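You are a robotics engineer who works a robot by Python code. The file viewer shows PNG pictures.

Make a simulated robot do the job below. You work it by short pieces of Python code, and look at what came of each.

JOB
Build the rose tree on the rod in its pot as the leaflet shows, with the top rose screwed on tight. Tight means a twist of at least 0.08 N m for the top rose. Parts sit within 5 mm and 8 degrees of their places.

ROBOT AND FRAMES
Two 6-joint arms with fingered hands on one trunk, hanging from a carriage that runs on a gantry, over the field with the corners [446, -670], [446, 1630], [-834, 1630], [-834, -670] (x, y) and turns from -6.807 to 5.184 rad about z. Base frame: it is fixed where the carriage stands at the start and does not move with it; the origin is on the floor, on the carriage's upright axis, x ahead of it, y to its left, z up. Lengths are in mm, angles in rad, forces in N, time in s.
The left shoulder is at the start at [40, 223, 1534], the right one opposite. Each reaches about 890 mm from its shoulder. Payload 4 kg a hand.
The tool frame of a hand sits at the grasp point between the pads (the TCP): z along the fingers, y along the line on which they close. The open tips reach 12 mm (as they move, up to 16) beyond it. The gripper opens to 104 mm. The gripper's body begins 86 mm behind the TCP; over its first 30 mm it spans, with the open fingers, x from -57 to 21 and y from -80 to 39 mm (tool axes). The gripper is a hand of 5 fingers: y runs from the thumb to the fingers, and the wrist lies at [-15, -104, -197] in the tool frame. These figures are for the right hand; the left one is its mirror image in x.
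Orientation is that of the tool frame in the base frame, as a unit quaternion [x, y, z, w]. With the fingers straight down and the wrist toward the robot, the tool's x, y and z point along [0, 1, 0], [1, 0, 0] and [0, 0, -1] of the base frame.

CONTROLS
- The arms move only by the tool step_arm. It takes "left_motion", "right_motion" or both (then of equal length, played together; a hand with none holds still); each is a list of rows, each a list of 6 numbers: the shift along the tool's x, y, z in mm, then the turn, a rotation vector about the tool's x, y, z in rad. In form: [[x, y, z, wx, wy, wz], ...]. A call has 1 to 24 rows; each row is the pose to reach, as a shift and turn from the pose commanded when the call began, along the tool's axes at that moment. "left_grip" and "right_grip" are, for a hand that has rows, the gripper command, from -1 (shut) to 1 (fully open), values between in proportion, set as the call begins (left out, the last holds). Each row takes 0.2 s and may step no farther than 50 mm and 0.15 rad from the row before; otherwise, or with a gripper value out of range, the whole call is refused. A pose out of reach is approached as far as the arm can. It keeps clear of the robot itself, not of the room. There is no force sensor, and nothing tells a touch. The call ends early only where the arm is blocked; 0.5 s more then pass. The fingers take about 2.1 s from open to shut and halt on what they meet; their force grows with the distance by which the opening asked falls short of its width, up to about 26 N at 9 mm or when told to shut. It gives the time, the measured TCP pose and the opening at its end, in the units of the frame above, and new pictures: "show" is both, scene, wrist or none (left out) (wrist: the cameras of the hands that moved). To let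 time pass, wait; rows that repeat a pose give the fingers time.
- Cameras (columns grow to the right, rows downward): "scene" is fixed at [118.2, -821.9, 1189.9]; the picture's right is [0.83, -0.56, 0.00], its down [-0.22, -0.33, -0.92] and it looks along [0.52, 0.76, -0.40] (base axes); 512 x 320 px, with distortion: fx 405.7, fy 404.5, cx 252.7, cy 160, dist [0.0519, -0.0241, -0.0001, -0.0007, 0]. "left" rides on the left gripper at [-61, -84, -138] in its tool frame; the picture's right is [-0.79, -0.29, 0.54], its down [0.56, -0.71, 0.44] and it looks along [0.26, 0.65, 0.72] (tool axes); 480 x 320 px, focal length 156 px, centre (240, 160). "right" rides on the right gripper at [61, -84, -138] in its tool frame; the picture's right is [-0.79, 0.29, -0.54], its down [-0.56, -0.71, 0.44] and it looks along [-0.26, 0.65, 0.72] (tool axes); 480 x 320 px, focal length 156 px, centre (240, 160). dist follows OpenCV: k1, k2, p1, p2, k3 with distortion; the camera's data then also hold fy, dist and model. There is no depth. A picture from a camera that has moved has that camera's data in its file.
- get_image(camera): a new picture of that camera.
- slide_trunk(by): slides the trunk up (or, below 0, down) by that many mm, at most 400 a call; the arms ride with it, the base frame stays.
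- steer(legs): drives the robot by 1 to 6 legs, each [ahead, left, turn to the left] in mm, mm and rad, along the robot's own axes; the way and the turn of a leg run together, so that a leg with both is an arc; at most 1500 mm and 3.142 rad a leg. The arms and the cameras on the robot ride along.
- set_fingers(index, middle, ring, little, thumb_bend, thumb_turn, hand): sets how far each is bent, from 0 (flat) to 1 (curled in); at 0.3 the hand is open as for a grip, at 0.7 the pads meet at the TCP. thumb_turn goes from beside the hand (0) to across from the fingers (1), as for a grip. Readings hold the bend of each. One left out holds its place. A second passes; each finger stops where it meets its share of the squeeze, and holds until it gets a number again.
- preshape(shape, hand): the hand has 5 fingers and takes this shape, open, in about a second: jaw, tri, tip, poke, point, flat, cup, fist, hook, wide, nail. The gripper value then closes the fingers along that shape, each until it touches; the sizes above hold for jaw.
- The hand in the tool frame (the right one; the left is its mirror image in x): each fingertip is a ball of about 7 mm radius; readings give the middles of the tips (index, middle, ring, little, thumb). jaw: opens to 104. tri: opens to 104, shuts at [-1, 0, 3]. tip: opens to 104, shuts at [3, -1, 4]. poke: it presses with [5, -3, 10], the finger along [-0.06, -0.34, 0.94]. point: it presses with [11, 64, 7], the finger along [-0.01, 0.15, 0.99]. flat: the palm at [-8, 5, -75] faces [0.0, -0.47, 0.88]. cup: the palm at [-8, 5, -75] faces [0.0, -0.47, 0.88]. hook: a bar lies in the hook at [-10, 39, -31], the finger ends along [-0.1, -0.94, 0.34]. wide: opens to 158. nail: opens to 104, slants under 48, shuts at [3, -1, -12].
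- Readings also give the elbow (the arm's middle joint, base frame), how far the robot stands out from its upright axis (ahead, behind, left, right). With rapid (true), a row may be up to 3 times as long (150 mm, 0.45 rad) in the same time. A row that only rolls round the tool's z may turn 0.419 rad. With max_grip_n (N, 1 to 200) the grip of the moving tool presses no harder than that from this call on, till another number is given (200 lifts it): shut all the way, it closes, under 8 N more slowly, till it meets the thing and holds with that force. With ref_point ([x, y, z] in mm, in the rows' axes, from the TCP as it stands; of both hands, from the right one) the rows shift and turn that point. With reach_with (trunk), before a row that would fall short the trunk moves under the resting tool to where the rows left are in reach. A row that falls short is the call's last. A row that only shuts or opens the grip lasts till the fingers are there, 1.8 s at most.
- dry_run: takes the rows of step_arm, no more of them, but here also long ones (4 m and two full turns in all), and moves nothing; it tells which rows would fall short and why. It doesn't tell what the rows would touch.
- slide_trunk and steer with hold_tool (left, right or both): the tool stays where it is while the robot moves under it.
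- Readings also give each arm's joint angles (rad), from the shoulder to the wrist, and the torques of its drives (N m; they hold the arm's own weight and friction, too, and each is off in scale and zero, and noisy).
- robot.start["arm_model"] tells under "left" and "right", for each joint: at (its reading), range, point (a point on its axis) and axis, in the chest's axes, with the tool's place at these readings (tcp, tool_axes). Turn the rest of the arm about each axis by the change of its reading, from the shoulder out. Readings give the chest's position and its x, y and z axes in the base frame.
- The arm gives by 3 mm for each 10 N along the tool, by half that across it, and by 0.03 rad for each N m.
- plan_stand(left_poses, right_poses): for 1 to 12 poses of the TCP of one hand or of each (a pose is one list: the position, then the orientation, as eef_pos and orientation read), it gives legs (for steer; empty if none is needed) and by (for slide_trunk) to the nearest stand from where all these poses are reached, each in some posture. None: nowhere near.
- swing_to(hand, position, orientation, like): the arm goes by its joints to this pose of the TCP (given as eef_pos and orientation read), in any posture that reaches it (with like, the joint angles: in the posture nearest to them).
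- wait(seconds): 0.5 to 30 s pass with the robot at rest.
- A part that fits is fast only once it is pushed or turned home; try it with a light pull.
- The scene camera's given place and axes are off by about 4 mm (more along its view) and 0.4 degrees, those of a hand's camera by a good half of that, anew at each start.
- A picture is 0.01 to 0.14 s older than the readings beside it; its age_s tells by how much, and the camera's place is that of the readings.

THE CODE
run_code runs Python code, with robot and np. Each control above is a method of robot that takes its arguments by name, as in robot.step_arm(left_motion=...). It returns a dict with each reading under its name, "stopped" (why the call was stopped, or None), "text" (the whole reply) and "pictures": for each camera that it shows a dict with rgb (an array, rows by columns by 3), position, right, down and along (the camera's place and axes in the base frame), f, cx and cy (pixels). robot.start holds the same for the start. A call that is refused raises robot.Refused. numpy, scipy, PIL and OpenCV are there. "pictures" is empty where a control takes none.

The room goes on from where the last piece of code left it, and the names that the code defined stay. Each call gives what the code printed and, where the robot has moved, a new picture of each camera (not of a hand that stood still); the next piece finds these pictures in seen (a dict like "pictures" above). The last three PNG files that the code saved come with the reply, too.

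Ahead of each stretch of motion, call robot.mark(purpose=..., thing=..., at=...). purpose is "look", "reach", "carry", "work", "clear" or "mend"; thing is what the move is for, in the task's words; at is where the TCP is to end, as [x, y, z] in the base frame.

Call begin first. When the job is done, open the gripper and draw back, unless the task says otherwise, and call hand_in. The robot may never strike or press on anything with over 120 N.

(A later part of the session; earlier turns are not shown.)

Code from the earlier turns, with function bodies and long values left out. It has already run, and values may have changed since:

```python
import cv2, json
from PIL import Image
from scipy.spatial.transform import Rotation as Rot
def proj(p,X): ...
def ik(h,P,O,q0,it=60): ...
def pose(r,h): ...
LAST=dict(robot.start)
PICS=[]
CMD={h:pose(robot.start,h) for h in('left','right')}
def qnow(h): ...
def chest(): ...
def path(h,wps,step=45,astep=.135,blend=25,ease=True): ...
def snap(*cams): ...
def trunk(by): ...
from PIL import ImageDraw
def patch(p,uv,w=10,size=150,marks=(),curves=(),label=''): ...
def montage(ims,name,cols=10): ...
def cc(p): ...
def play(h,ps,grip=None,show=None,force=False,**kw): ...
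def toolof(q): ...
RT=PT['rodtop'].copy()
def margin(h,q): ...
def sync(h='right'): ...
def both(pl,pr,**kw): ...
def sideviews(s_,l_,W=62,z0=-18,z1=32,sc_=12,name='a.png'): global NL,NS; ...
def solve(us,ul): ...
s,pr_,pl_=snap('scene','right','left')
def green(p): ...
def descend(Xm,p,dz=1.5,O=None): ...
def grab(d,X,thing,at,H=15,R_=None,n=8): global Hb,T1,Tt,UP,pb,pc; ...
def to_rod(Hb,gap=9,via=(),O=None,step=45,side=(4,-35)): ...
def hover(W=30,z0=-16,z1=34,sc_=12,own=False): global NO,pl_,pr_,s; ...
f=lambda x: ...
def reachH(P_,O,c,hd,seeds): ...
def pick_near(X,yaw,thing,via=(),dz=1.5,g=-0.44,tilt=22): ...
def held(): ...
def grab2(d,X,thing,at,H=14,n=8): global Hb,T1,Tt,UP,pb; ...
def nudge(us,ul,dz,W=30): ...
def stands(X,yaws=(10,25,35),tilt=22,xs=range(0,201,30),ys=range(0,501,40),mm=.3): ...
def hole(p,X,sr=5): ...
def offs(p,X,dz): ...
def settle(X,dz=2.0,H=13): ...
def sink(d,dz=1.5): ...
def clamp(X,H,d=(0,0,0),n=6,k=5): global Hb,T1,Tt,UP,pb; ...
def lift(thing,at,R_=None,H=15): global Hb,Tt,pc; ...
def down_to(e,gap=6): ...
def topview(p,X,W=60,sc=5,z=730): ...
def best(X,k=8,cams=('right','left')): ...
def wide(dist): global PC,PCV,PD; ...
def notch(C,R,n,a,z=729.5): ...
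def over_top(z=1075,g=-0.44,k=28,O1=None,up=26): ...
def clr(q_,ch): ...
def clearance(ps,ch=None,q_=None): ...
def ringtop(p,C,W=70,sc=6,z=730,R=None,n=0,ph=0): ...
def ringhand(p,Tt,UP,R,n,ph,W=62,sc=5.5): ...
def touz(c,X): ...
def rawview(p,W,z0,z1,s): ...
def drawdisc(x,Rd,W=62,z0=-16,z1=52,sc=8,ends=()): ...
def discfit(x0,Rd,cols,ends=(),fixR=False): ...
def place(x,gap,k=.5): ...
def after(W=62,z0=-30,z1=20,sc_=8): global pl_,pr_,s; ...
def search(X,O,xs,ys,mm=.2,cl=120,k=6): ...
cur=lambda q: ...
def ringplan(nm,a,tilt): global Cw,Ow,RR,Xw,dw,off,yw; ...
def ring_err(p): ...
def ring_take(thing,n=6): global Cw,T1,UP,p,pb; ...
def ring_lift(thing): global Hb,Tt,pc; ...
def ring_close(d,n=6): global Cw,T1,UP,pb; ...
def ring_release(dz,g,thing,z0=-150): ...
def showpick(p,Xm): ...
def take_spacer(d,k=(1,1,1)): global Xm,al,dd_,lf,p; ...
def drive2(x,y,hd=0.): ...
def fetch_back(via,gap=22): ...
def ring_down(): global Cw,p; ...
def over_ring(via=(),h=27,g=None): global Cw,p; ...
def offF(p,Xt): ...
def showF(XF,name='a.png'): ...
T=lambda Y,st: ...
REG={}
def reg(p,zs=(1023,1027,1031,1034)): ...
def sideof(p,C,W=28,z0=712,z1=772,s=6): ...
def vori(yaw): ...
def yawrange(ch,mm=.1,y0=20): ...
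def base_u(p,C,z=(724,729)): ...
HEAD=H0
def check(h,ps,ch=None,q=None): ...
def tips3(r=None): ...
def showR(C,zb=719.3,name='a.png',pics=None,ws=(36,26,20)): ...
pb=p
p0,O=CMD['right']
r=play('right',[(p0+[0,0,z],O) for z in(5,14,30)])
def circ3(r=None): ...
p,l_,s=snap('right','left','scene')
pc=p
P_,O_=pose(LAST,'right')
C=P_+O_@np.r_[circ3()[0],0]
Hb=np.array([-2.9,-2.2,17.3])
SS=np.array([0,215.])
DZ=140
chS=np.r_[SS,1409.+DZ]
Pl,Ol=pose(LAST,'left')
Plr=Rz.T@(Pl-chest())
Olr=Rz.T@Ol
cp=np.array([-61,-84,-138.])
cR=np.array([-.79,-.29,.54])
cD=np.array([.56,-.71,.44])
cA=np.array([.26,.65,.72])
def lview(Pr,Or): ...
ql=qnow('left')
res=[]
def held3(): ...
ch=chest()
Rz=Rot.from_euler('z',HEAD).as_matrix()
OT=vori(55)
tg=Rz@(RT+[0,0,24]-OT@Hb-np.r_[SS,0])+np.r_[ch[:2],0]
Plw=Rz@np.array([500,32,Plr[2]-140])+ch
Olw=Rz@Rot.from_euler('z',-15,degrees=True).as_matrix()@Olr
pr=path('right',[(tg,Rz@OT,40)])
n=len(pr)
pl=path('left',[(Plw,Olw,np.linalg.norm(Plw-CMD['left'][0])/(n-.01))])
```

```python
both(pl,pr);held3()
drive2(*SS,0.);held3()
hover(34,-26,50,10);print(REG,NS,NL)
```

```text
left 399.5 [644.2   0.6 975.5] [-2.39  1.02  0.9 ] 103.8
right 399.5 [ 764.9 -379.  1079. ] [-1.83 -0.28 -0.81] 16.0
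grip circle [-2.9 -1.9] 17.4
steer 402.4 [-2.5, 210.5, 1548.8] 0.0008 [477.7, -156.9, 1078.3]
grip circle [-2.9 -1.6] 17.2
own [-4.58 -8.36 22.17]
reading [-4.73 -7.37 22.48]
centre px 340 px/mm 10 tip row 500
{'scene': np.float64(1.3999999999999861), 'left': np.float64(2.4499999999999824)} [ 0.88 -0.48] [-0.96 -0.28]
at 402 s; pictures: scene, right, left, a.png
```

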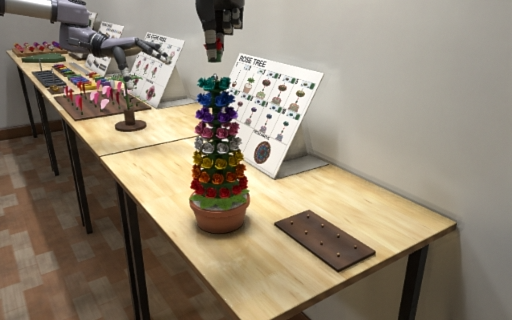

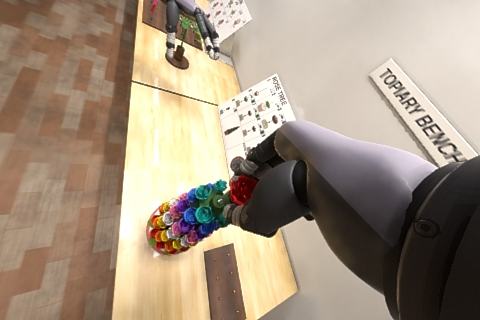

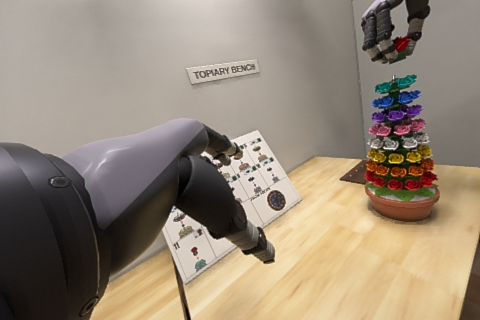

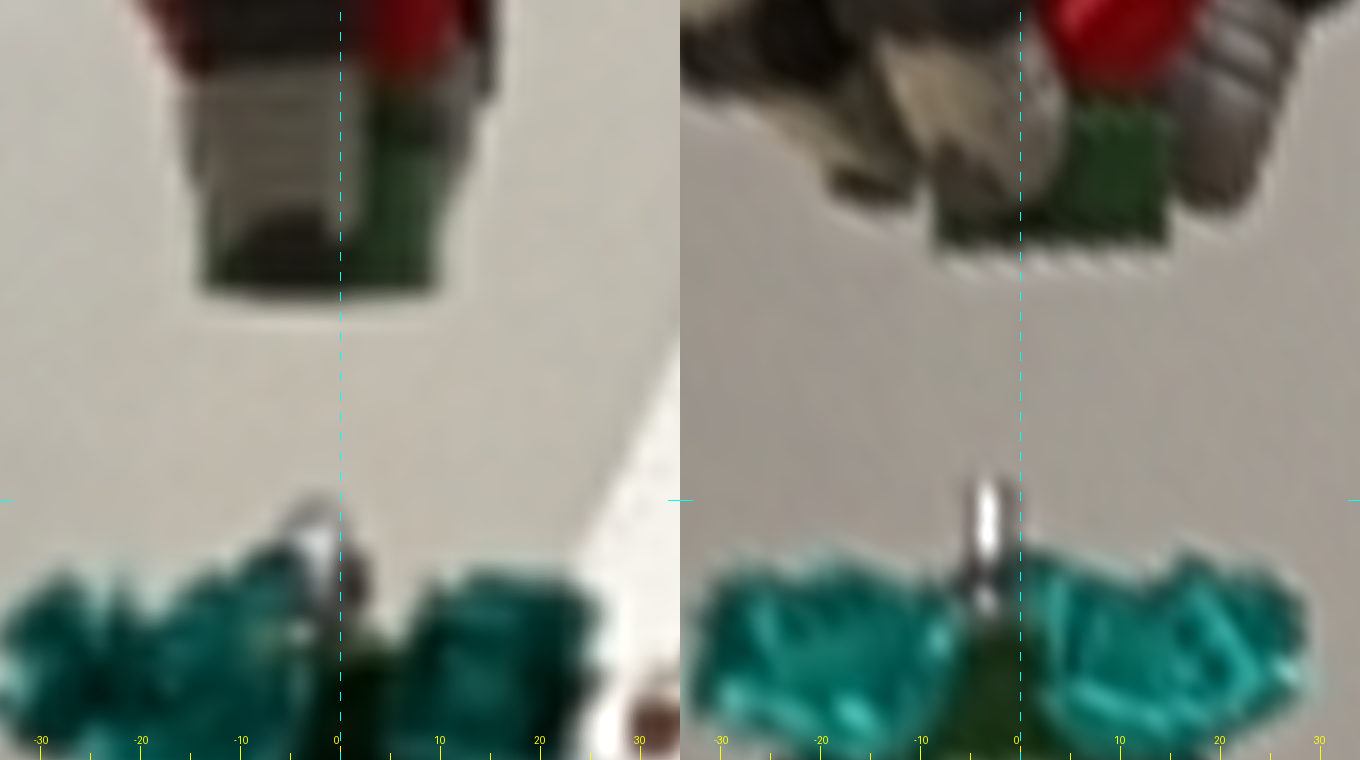

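```python
REG={'scene':.25,'left':-.05};FREEZE=True
e=solve(.1,6.5);print(e)
p0,O=CMD['right'];O1=Rot.from_euler('z',38,degrees=True).as_matrix()@O;c0=p0+O@Hb;c1=c0-np.r_[e,0]-[0,0,17]
ps=path('right',[(c1+[0,0,5]-O1@Hb,O1,10),(c1-O1@Hb,O1,8)]);print(check('right',ps)[:2])
r=play('right',ps);held3();print(r['right_joint torques'])
hover(30,-20,30,12)
```

```text
[-4.39 -8.21]
(0.21, 0.13)
right t 404.8 at [ 482.5 -148.5 1060.2] err [ 2.3   1.61 -1.1 ] [4. 6. 7.] w 16.0
grip circle [-2.9 -1.6] 17.2
[14.44, 7.66, 0.11, 5.99, 0.0, -0.18, 0.03]
own [0.87 0.65 5.63]
reading [2.   2.53 4.36]
centre px 360 px/mm 12 tip row 360
at 405 s; pictures: scene, right, a.png
```

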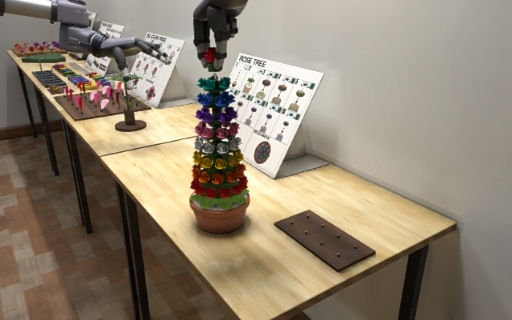

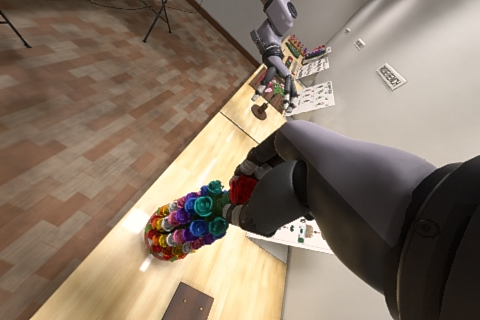

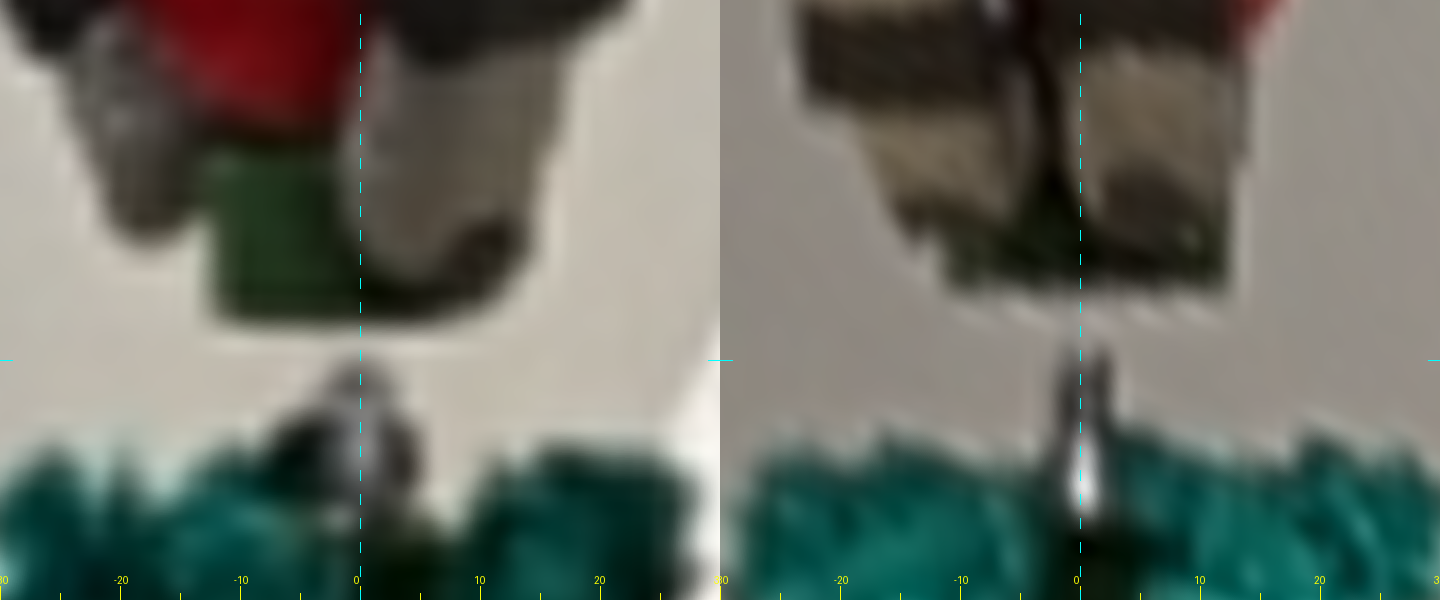

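```python
tq0=np.array(LAST['right_joint torques'])
p0,O=CMD['right'];r=play('right',[(p0-[0,0,z],O) for z in(2.5,5,7.8)]);held3();print(np.array(r['right_joint torques'])-tq0)
hover(30,-20,30,12)
```

```text
right t 405.6 at [ 480.  -147.5 1053.9] err [-0.2   2.61  0.4 ] [4. 6. 7.] w 16.0
grip circle [-2.9 -1.6] 17.2
[-0.06 -0.65 -0.01  0.47 -0.01  0.1  -0.02]
own [ 0.83 -0.86 -3.43]
reading [-0.5   3.53 -1.94]
centre px 360 px/mm 12 tip row 360
at 406 s; pictures: scene, right, a.png
```

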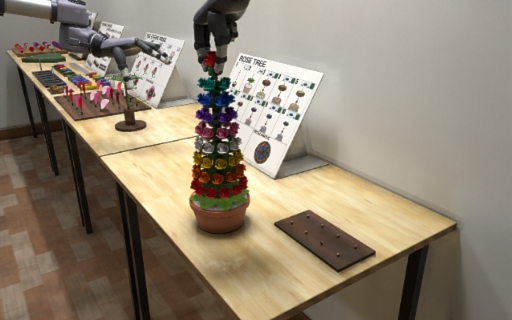

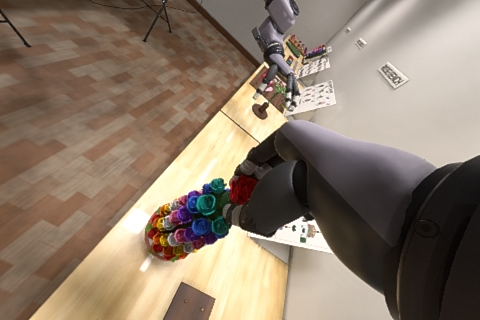

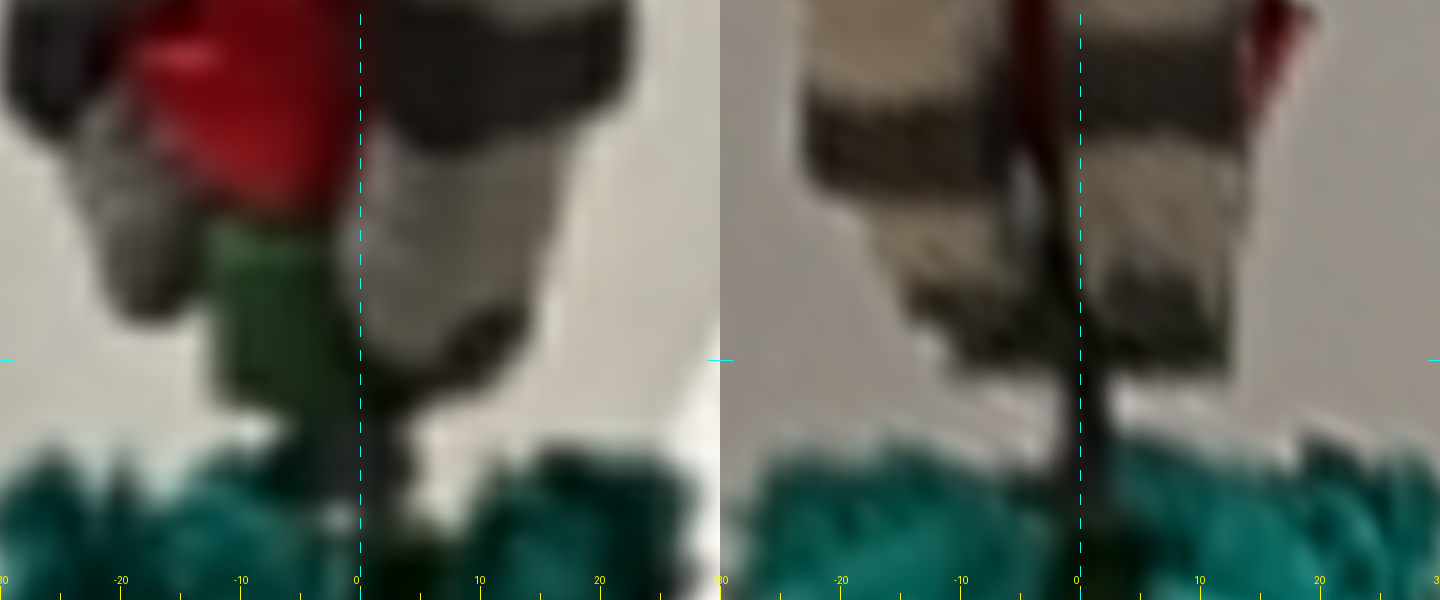

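```python
tq0=np.array(LAST['right_joint torques'])
p0,O=CMD['right'];r=play('right',[(p0-[0,0,z],O) for z in(2,4)]);held3();print(np.array(r['right_joint torques'])-tq0,r['right_fingertips'])
hover(30,-20,30,12)
```

```text
right t 406.3 at [ 481.2 -149.7 1049.4] err [ 1.    0.41 -0.1 ] [4. 6. 7.] w 16.0
grip circle [-2.9 -1.6] 17.2
[ 0.17  0.08 -0.14 -0.35  0.   -0.07  0.01] [[7.1, 12.3, 3.6], [-10.0, 14.0, 3.4], [-27.5, -3.9, -66.4], [-43.3, -6.5, -70.2], [-0.9, -18.7, 3.6]]
own [ 0.72  0.17 -6.08]
reading [ 0.7   1.33 -6.44]
centre px 360 px/mm 12 tip row 360
at 406 s; pictures: scene, right, a.png
```

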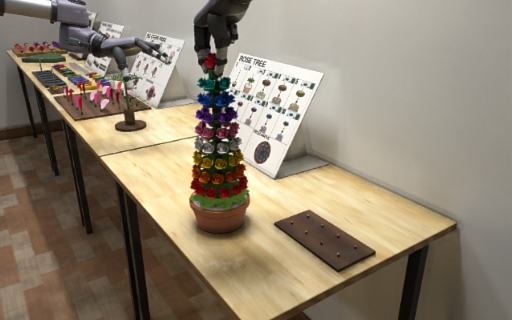

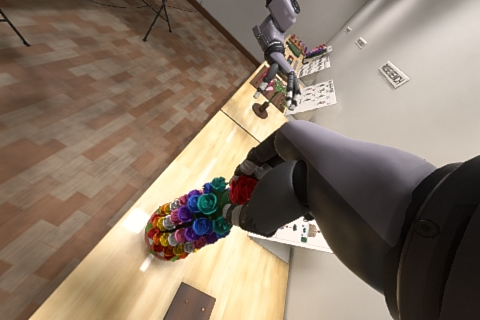

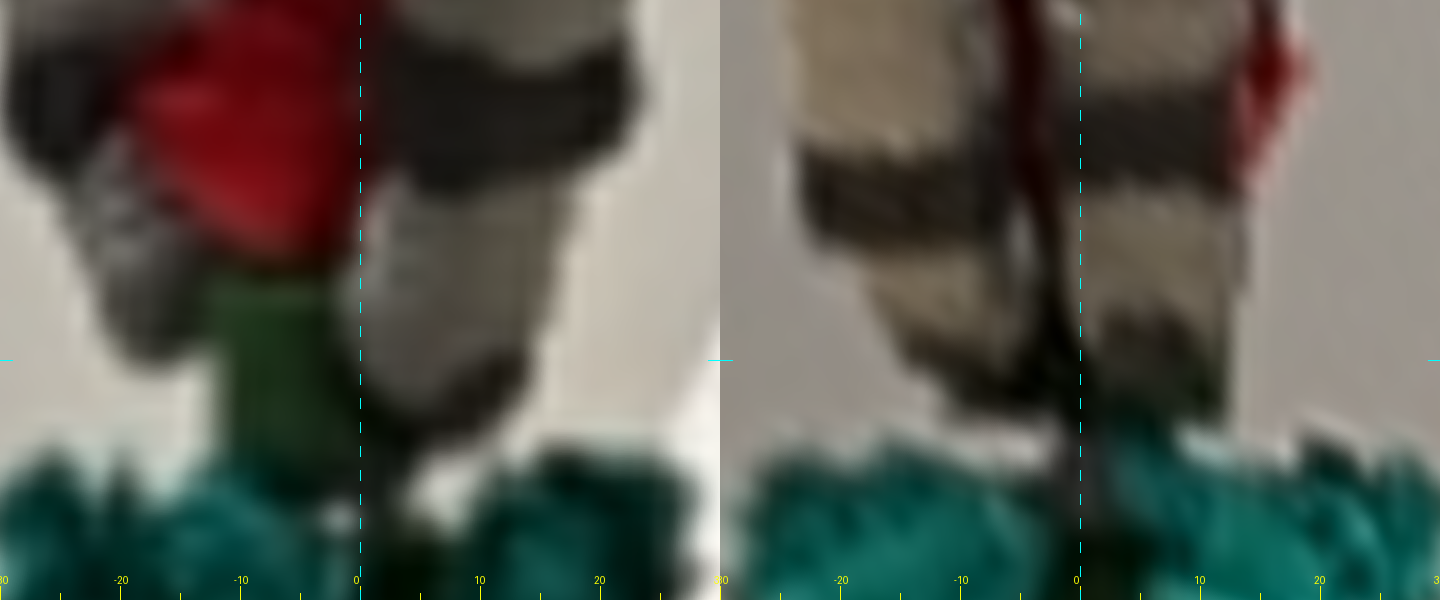

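```python
tq0=np.array(LAST['right_joint torques']);pprev=pr_
p0,O=CMD['right'];r=play('right',[(p0-[0,0,z],O) for z in(1.5,3.2)]);held3();print(np.array(r['right_joint torques'])-tq0,r['right_fingertips'])
hover(30,-20,30,12);montage([patch(x_,(232,198),32,500) for x_ in(pprev,pr_)],'b.png')
```

```text
right t 407.1 at [ 481.9 -150.3 1047.3] err [ 1.7  -0.19  1.  ] [4. 6. 7.] w 16.1
grip circle [-2.9 -1.6] 17.2
[-1.94 -0.42  0.07 -0.74 -0.13 -0.24  0.09] [[7.1, 12.3, 3.6], [-10.0, 14.0, 3.4], [-27.5, -3.9, -66.4], [-43.3, -6.5, -70.2], [-0.9, -18.7, 3.6]]
own [ 0.65 -1.06 -8.45]
reading [ 1.4   0.73 -8.54]
centre px 360 px/mm 12 tip row 360
at 407 s; pictures: scene, a.png, b.png
```

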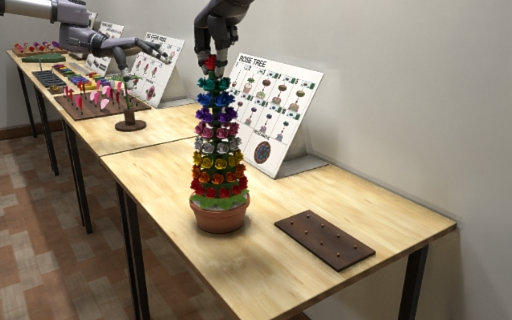

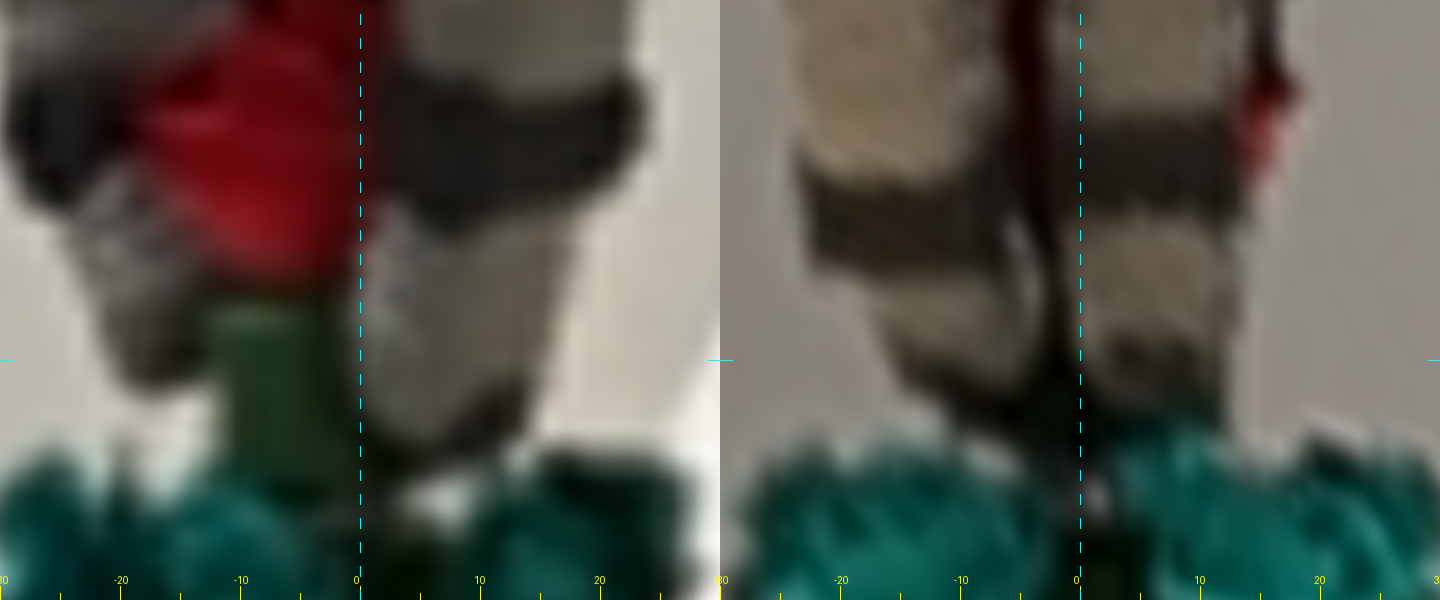

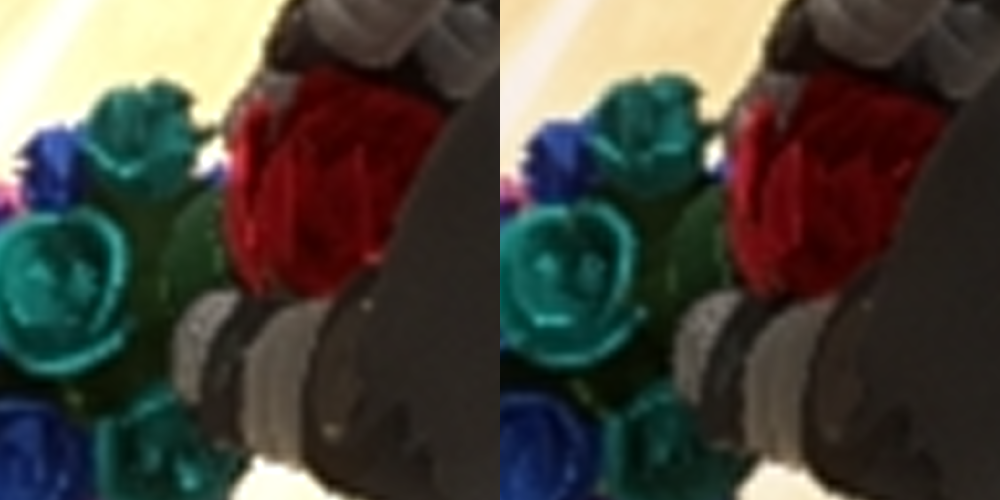

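```python
def yawnow(): O=CMD['right'][1];return float(np.degrees(np.arctan2(O[1,1],O[0,1])))
def turn(dy,dz=0,dxy=(0,0),grip=None,pre=0,astep=.14,**kw):
    p0,O=CMD['right'];c=p0+O@Hb;n=int(np.ceil(abs(np.radians(dy))/astep));ps=[(p0,O)]*pre
    for k in range(1,n+1):
        O1=Rot.from_euler('z',dy*k/n,degrees=True).as_matrix()@O;ps.append((c+np.r_[dxy,dz]*k/n-O1@Hb,O1))
    return play('right',ps,grip=grip,**kw)
def status():
    global s,pr_,pl_
    s,pr_,pl_=snap('scene','right','left');Pe,Oe=toolof(cc(pr_));Pp,Oo=pose(LAST,'right')
    print('yaw %.0f'%yawnow(),'own',Pe+Oe@Hb-RT,'reading',Pp+Oo@Hb-RT,'tq',LAST['right_joint torques'],'circle',circ3())
    sideviews(s,pl_,30,-24,36,10)
robot.mark(purpose='work',thing='top rose',at=(RT+[0,0,8]).tolist())
print(yawnow());r=turn(-100,dz=-.2);status()
```

```text
93.04583661383201
right t 410.1 at [ 485.8 -148.5 1047.1] err [0.06 1.04 1.  ] [ 5. 10.  3.] w 16.2
yaw -7 own [ 1.2   1.36 -9.74] reading [-0.32  1.95 -8.7 ] tq [9.84, 4.79, -0.06, 6.9, -1.07, 0.74, -0.02] circle (array([-2.92, -1.65]), np.float64(17.173128350960468))
centre px 300 px/mm 10 tip row 360
at 410 s; pictures: scene, right, a.png
```

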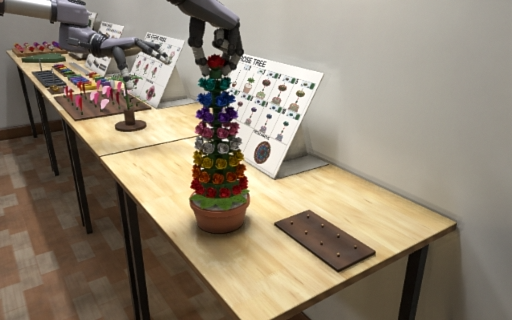

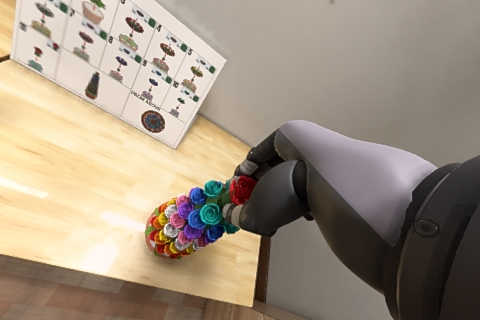

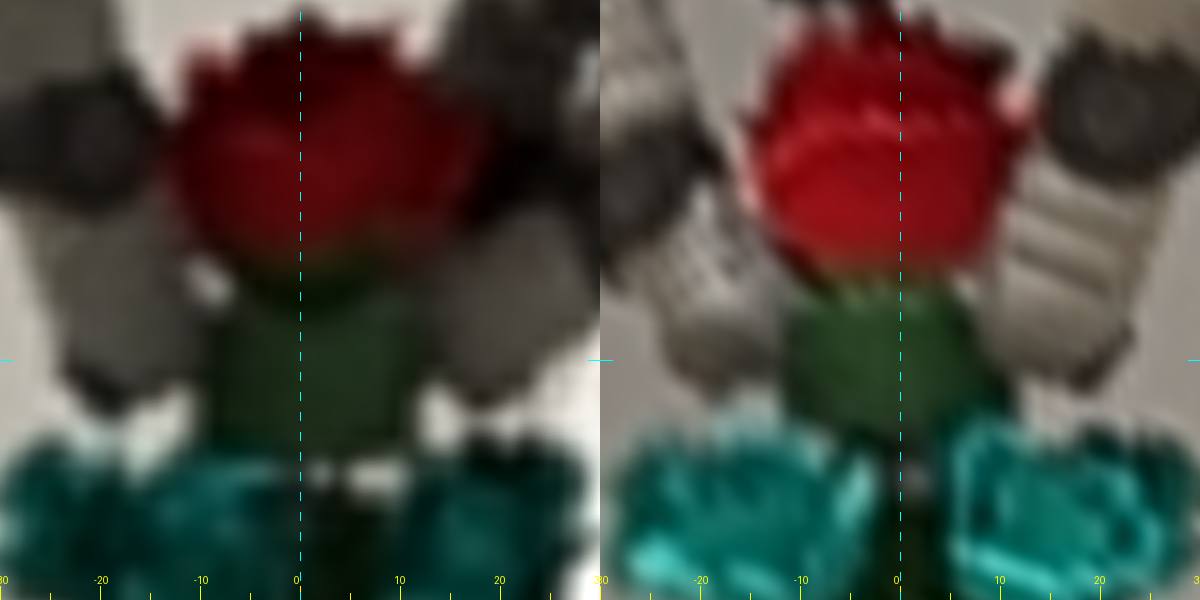

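```python
r=turn(-103,dz=-.5);status()
```

```text
right t 413.1 at [ 486.4 -154.2 1046.8] err [1.22 1.01 1.2 ] [-3.  9.  4.] w 16.3
yaw -110 own [ 1.84  0.43 -8.16] reading [ 0.84  1.79 -9.  ] tq [12.63, 2.19, 0.02, 5.58, -1.32, -0.35, 0.07] circle (array([-3.35, -1.61]), np.float64(17.266887789551674))
centre px 300 px/mm 10 tip row 360
at 413 s; pictures: scene, right, a.png
```

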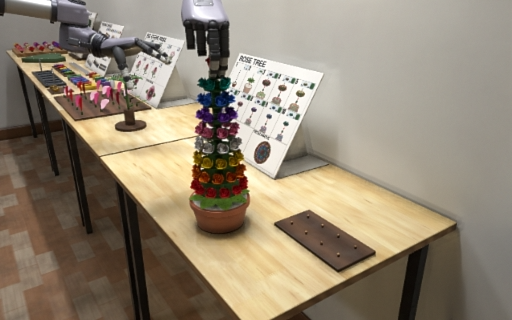

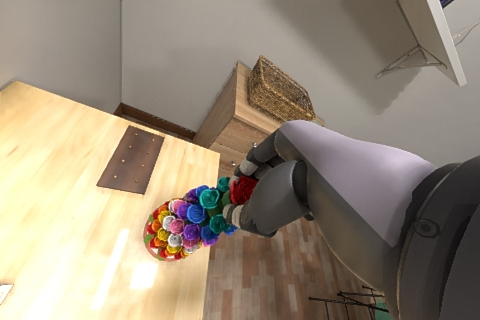

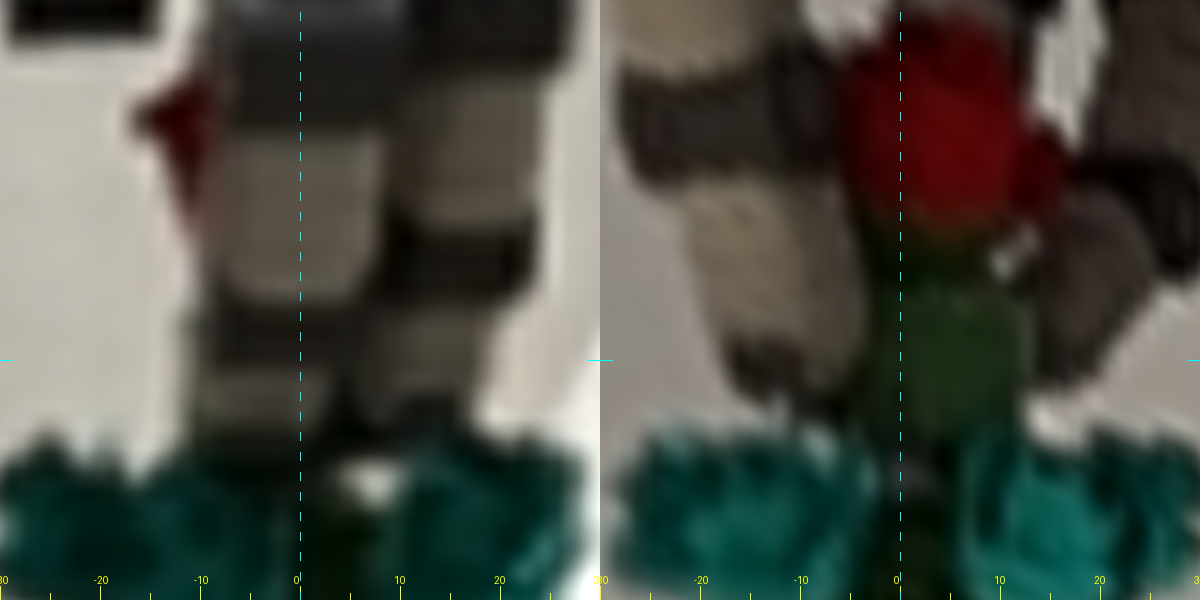

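```python
def swingback(dy,dz=0):
    r=play('right',[CMD['right']],grip=-0.2,max_grip_n=20) if False else None
    p0,O=CMD['right'];c=p0+O@Hb;n=22;ps=[(p0,O)]*2
    for k in range(1,n+1):
        O1=Rot.from_euler('z',dy*k/n,degrees=True).as_matrix()@O;ps.append((c+np.r_[0,0,dz]*k/n-O1@Hb,O1))
    return ps
ps=swingback(188,dz=.5);print(check('right',ps)[:2])
r=play('right',ps,grip=-0.2,max_grip_n=20);print(r['right_fingertips']);status()
```

```text
(0.24, 0.17)
right t 419.4 at [ 480.1 -149.9 1047.6] err [-0.73 -0.5   1.5 ] [1. 6. 8.] w 42.3
[[8.6, 28.2, 3.7], [-10.1, 28.7, 3.7], [-26.0, -7.0, -55.2], [-41.5, -9.7, -62.7], [-0.1, -28.6, 2.8]]
yaw 78 own [-1.84  1.11 -9.24] reading [-1.02  0.36 -8.23] tq [13.4, 7.58, 0.07, 6.24, -0.03, -0.04, 0.08] circle (array([-1.49,  0.68]), np.float64(29.31267209182971))
centre px 300 px/mm 10 tip row 360
at 419 s; pictures: scene, right, a.png
```

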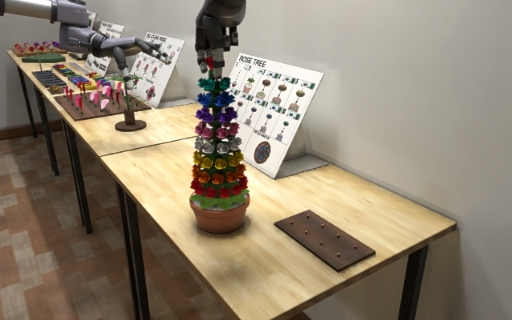

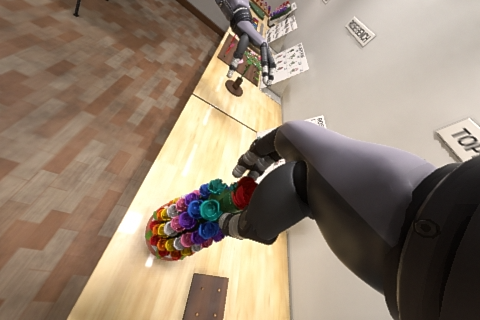

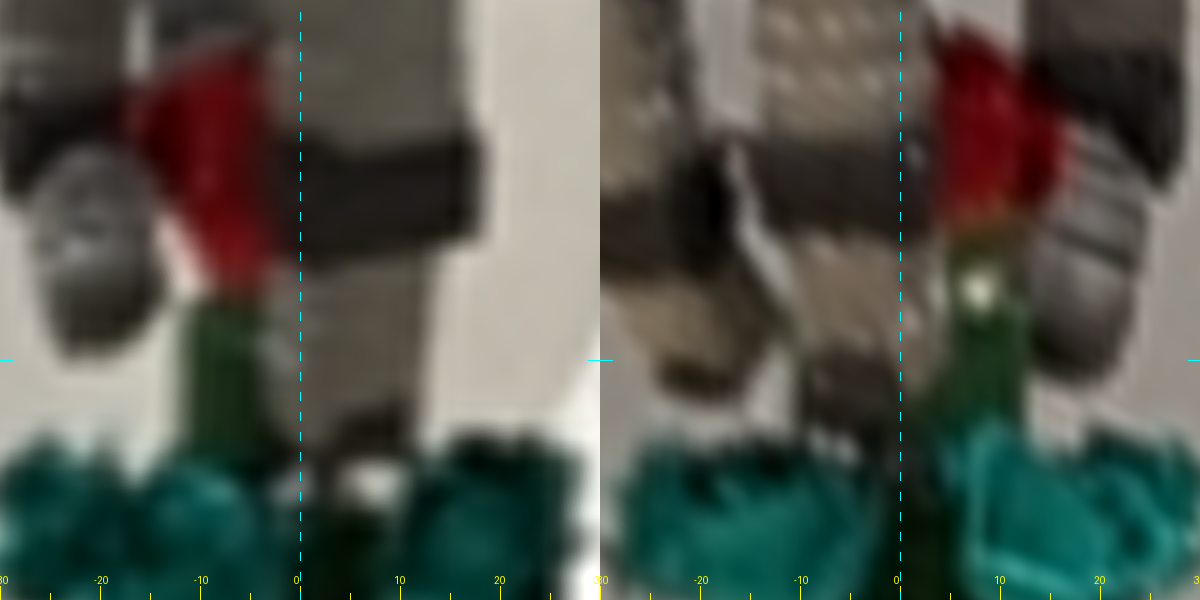

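```python
S1=(s,pl_)
def stroke(dy,push=1.5,dz=-.5,n=8,pre=3):
    p0,O=CMD['right'];c=p0+O@Hb;m=24-pre;assert abs(np.radians(dy))/m<.1499;ps=[(p0,O)]*pre
    for k in range(1,m+1):
        O1=Rot.from_euler('z',dy*k/m,degrees=True).as_matrix()@O;ps.append((c+np.r_[0,0,dz*k/m-push*min(1,k/2)]-O1@Hb,O1))
    return play('right',ps,grip=-1,max_grip_n=n)
r=stroke(-179,push=2.0,dz=-.7);status()
```

```text
right t 425.6 at [ 488.6 -153.6 1044.4] err [2.96 1.27 1.  ] [-1.  6.  1.] w 12.6
yaw -101 own [  3.13   0.85 -10.85] reading [  2.64   2.07 -11.4 ] tq [12.51, 1.48, 0.01, 5.96, -1.13, -0.04, 0.1] circle (array([-4.6 , -2.08]), np.float64(14.913757565567098))
centre px 300 px/mm 10 tip row 360
at 426 s; pictures: scene, right, a.png
```

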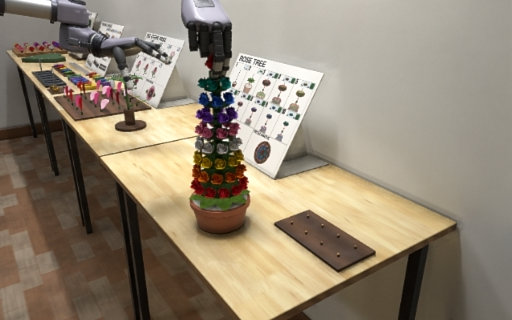

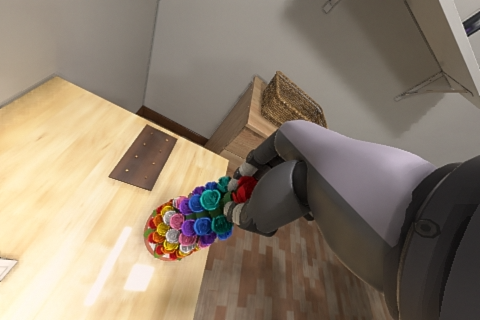

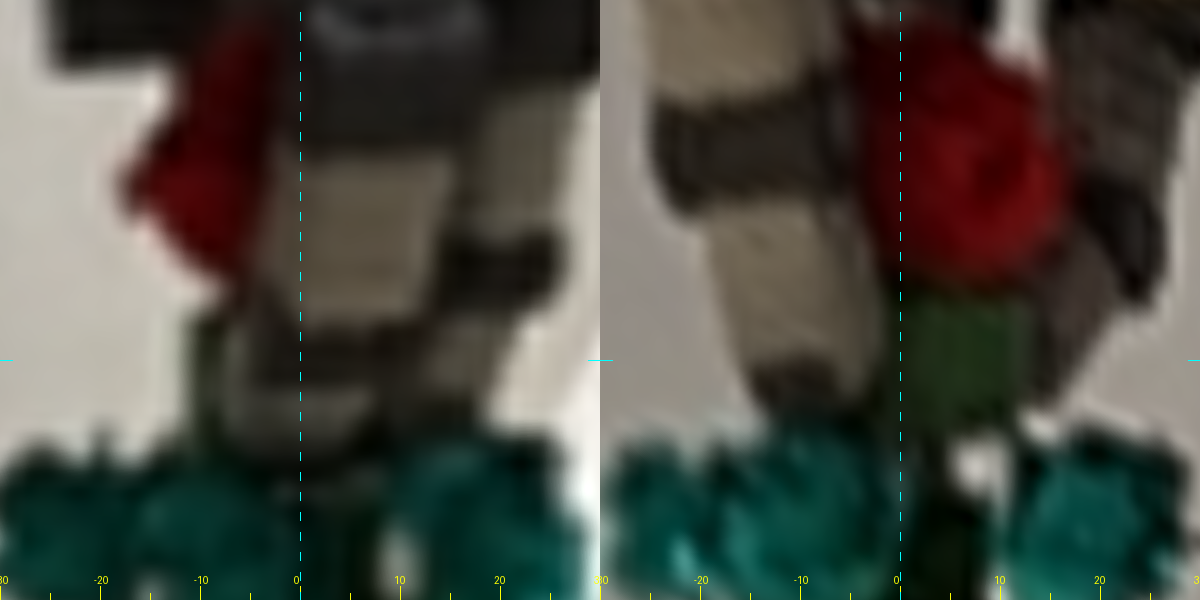

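```python
rs=[p_ for p_ in PICS if p_['cam']=='right' and p_['rd'] and p_['rd']['time']>406.5]
montage([patch(x_,(236,196),30,280,label=str(x_['rd']['time'])) for x_ in rs],'a.png',5)
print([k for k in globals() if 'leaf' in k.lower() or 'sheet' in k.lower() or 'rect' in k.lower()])
# leaflet plane: bottom edge x=707 (z 719), top edge x=855 (z 981)
up_=np.array([148,0,262.]);Lh=np.linalg.norm(up_);up_/=Lh
def leafview(p,y0,y1,s0,s1,sc):
    q=cc(p);yy=y1-(np.arange(int((y1-y0)*sc))+.5)/sc;ss=s1-(np.arange(int((s1-s0)*sc))+.5)/sc;Y,S_=np.meshgrid(yy,ss)
    X=np.array([707,0,719.3])+S_[...,None]*up_+Y[...,None]*np.array([0,1,0]);uv=proj(q,X.reshape(-1,3)).reshape(*Y.shape,2).astype(np.float32)
    im=Image.fromarray(cv2.remap(p['rgb'],uv[...,0],uv[...,1],cv2.INTER_CUBIC));ImageDraw.Draw(im).text((2,2),'%s %s'%(p['cam'],p['rd']['time'] if p['rd'] else ''),fill='blue');return im
def bestL(X,k=10):
    c=[]
    for i,p in enumerate(PICS):
        q=cc(p);v=X-np.array(q['position']);z=v@np.array(q['along'])
        if z<.35*np.linalg.norm(v): continue
        uv=proj(q,X)[0]
        if not(10<uv[0]<470 and 10<uv[1]<310): continue
        if p['cam']=='right' and uv[0]>225 and uv[1]>125: continue
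        if p['cam']=='left' and uv[0]<255 and uv[1]>125: continue
        J=np.array([proj(q,X+d)[0]-uv for d in(up_,np.array([0,1,0]))]);c.append((-round(float(np.linalg.svd(J)[1][1]),2),i,p['cam']))
    return sorted(c)[:k]
X11=np.array([707,325,719.3])+55*up_;b=bestL(X11,12);print(b)
montage([leafview(PICS[i],150,375,0,110,3.1) for _,i,_ in b[:12:2]],'b.png',2)
```

```text
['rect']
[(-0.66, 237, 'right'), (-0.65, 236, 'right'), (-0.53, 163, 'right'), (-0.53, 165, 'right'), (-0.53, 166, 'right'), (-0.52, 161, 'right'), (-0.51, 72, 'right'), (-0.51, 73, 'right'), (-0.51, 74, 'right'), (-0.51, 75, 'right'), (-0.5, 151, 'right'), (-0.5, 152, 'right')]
at 426 s; pictures: a.png, b.png
```

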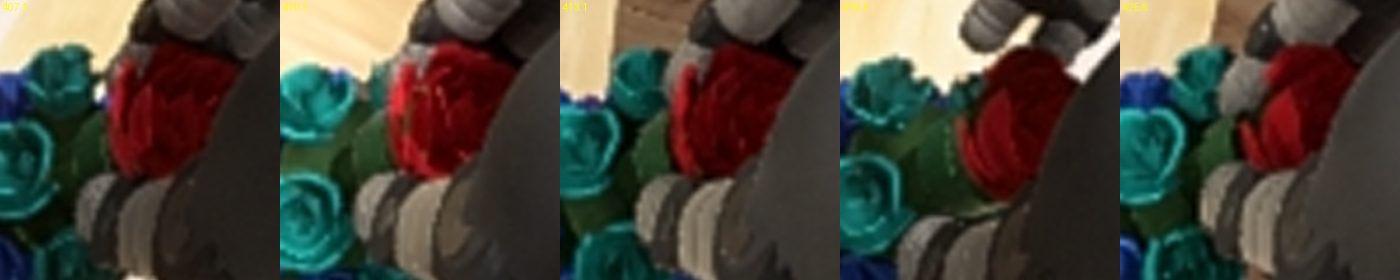

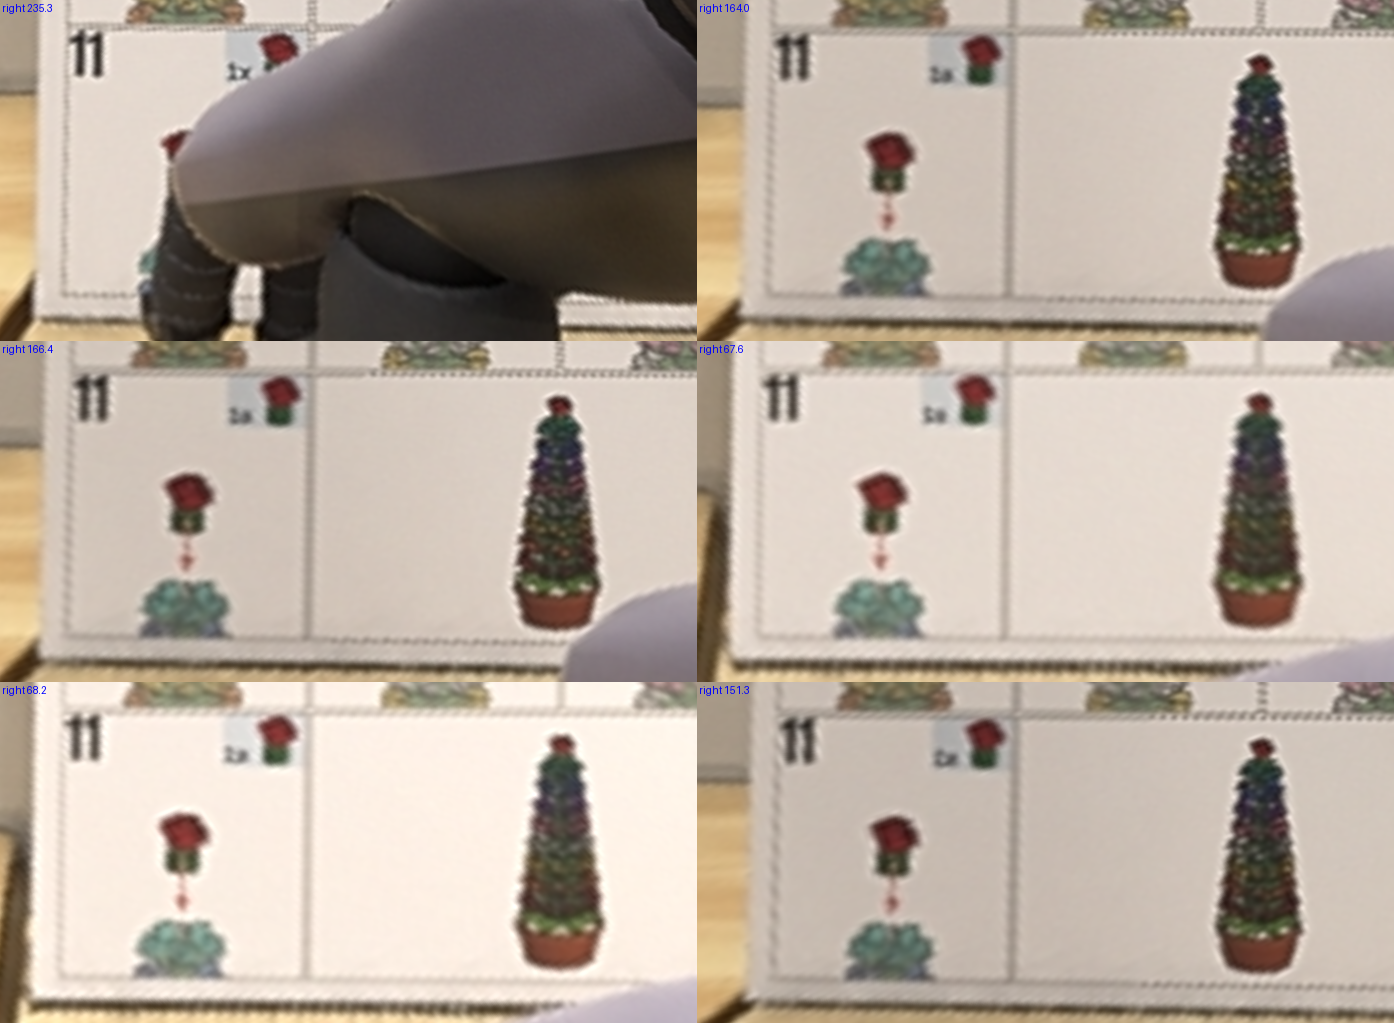

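```python
def lastpic(cam,t): return [p_ for p_ in PICS if p_['cam']==cam and p_['rd'] and abs(p_['rd']['time']-t)<.15][-1]
ts=(402.4,406.3,407.1,410.1,413.1,419.4,425.6)
def zoom(p_,W=17,z0=-34,z1=14,sc=6):
    im,u,z,c=rawview(p_,W,z0,z1,sc);im=Image.fromarray(np.clip(255*(np.clip(im,0,255)/255)**.6,0,255).astype(np.uint8));d=ImageDraw.Draw(im)
    for zz in range(int(z0),int(z1),2): d.line([0,(z1-zz)*sc,10 if zz%10==0 else 4,(z1-zz)*sc],fill='yellow')
    d.text((14,2),str(p_['rd']['time']),fill='cyan');return im
montage([zoom(lastpic(c,t)) for c in('scene','left') for t in ts],'a.png',7)
montage([zoom(lastpic(c,t),15,-20,10,12) for c in('scene','left') for t in (407.1,410.1,419.4,425.6)],'b.png',4)
```

```text
at 426 s; pictures: a.png, b.png
```

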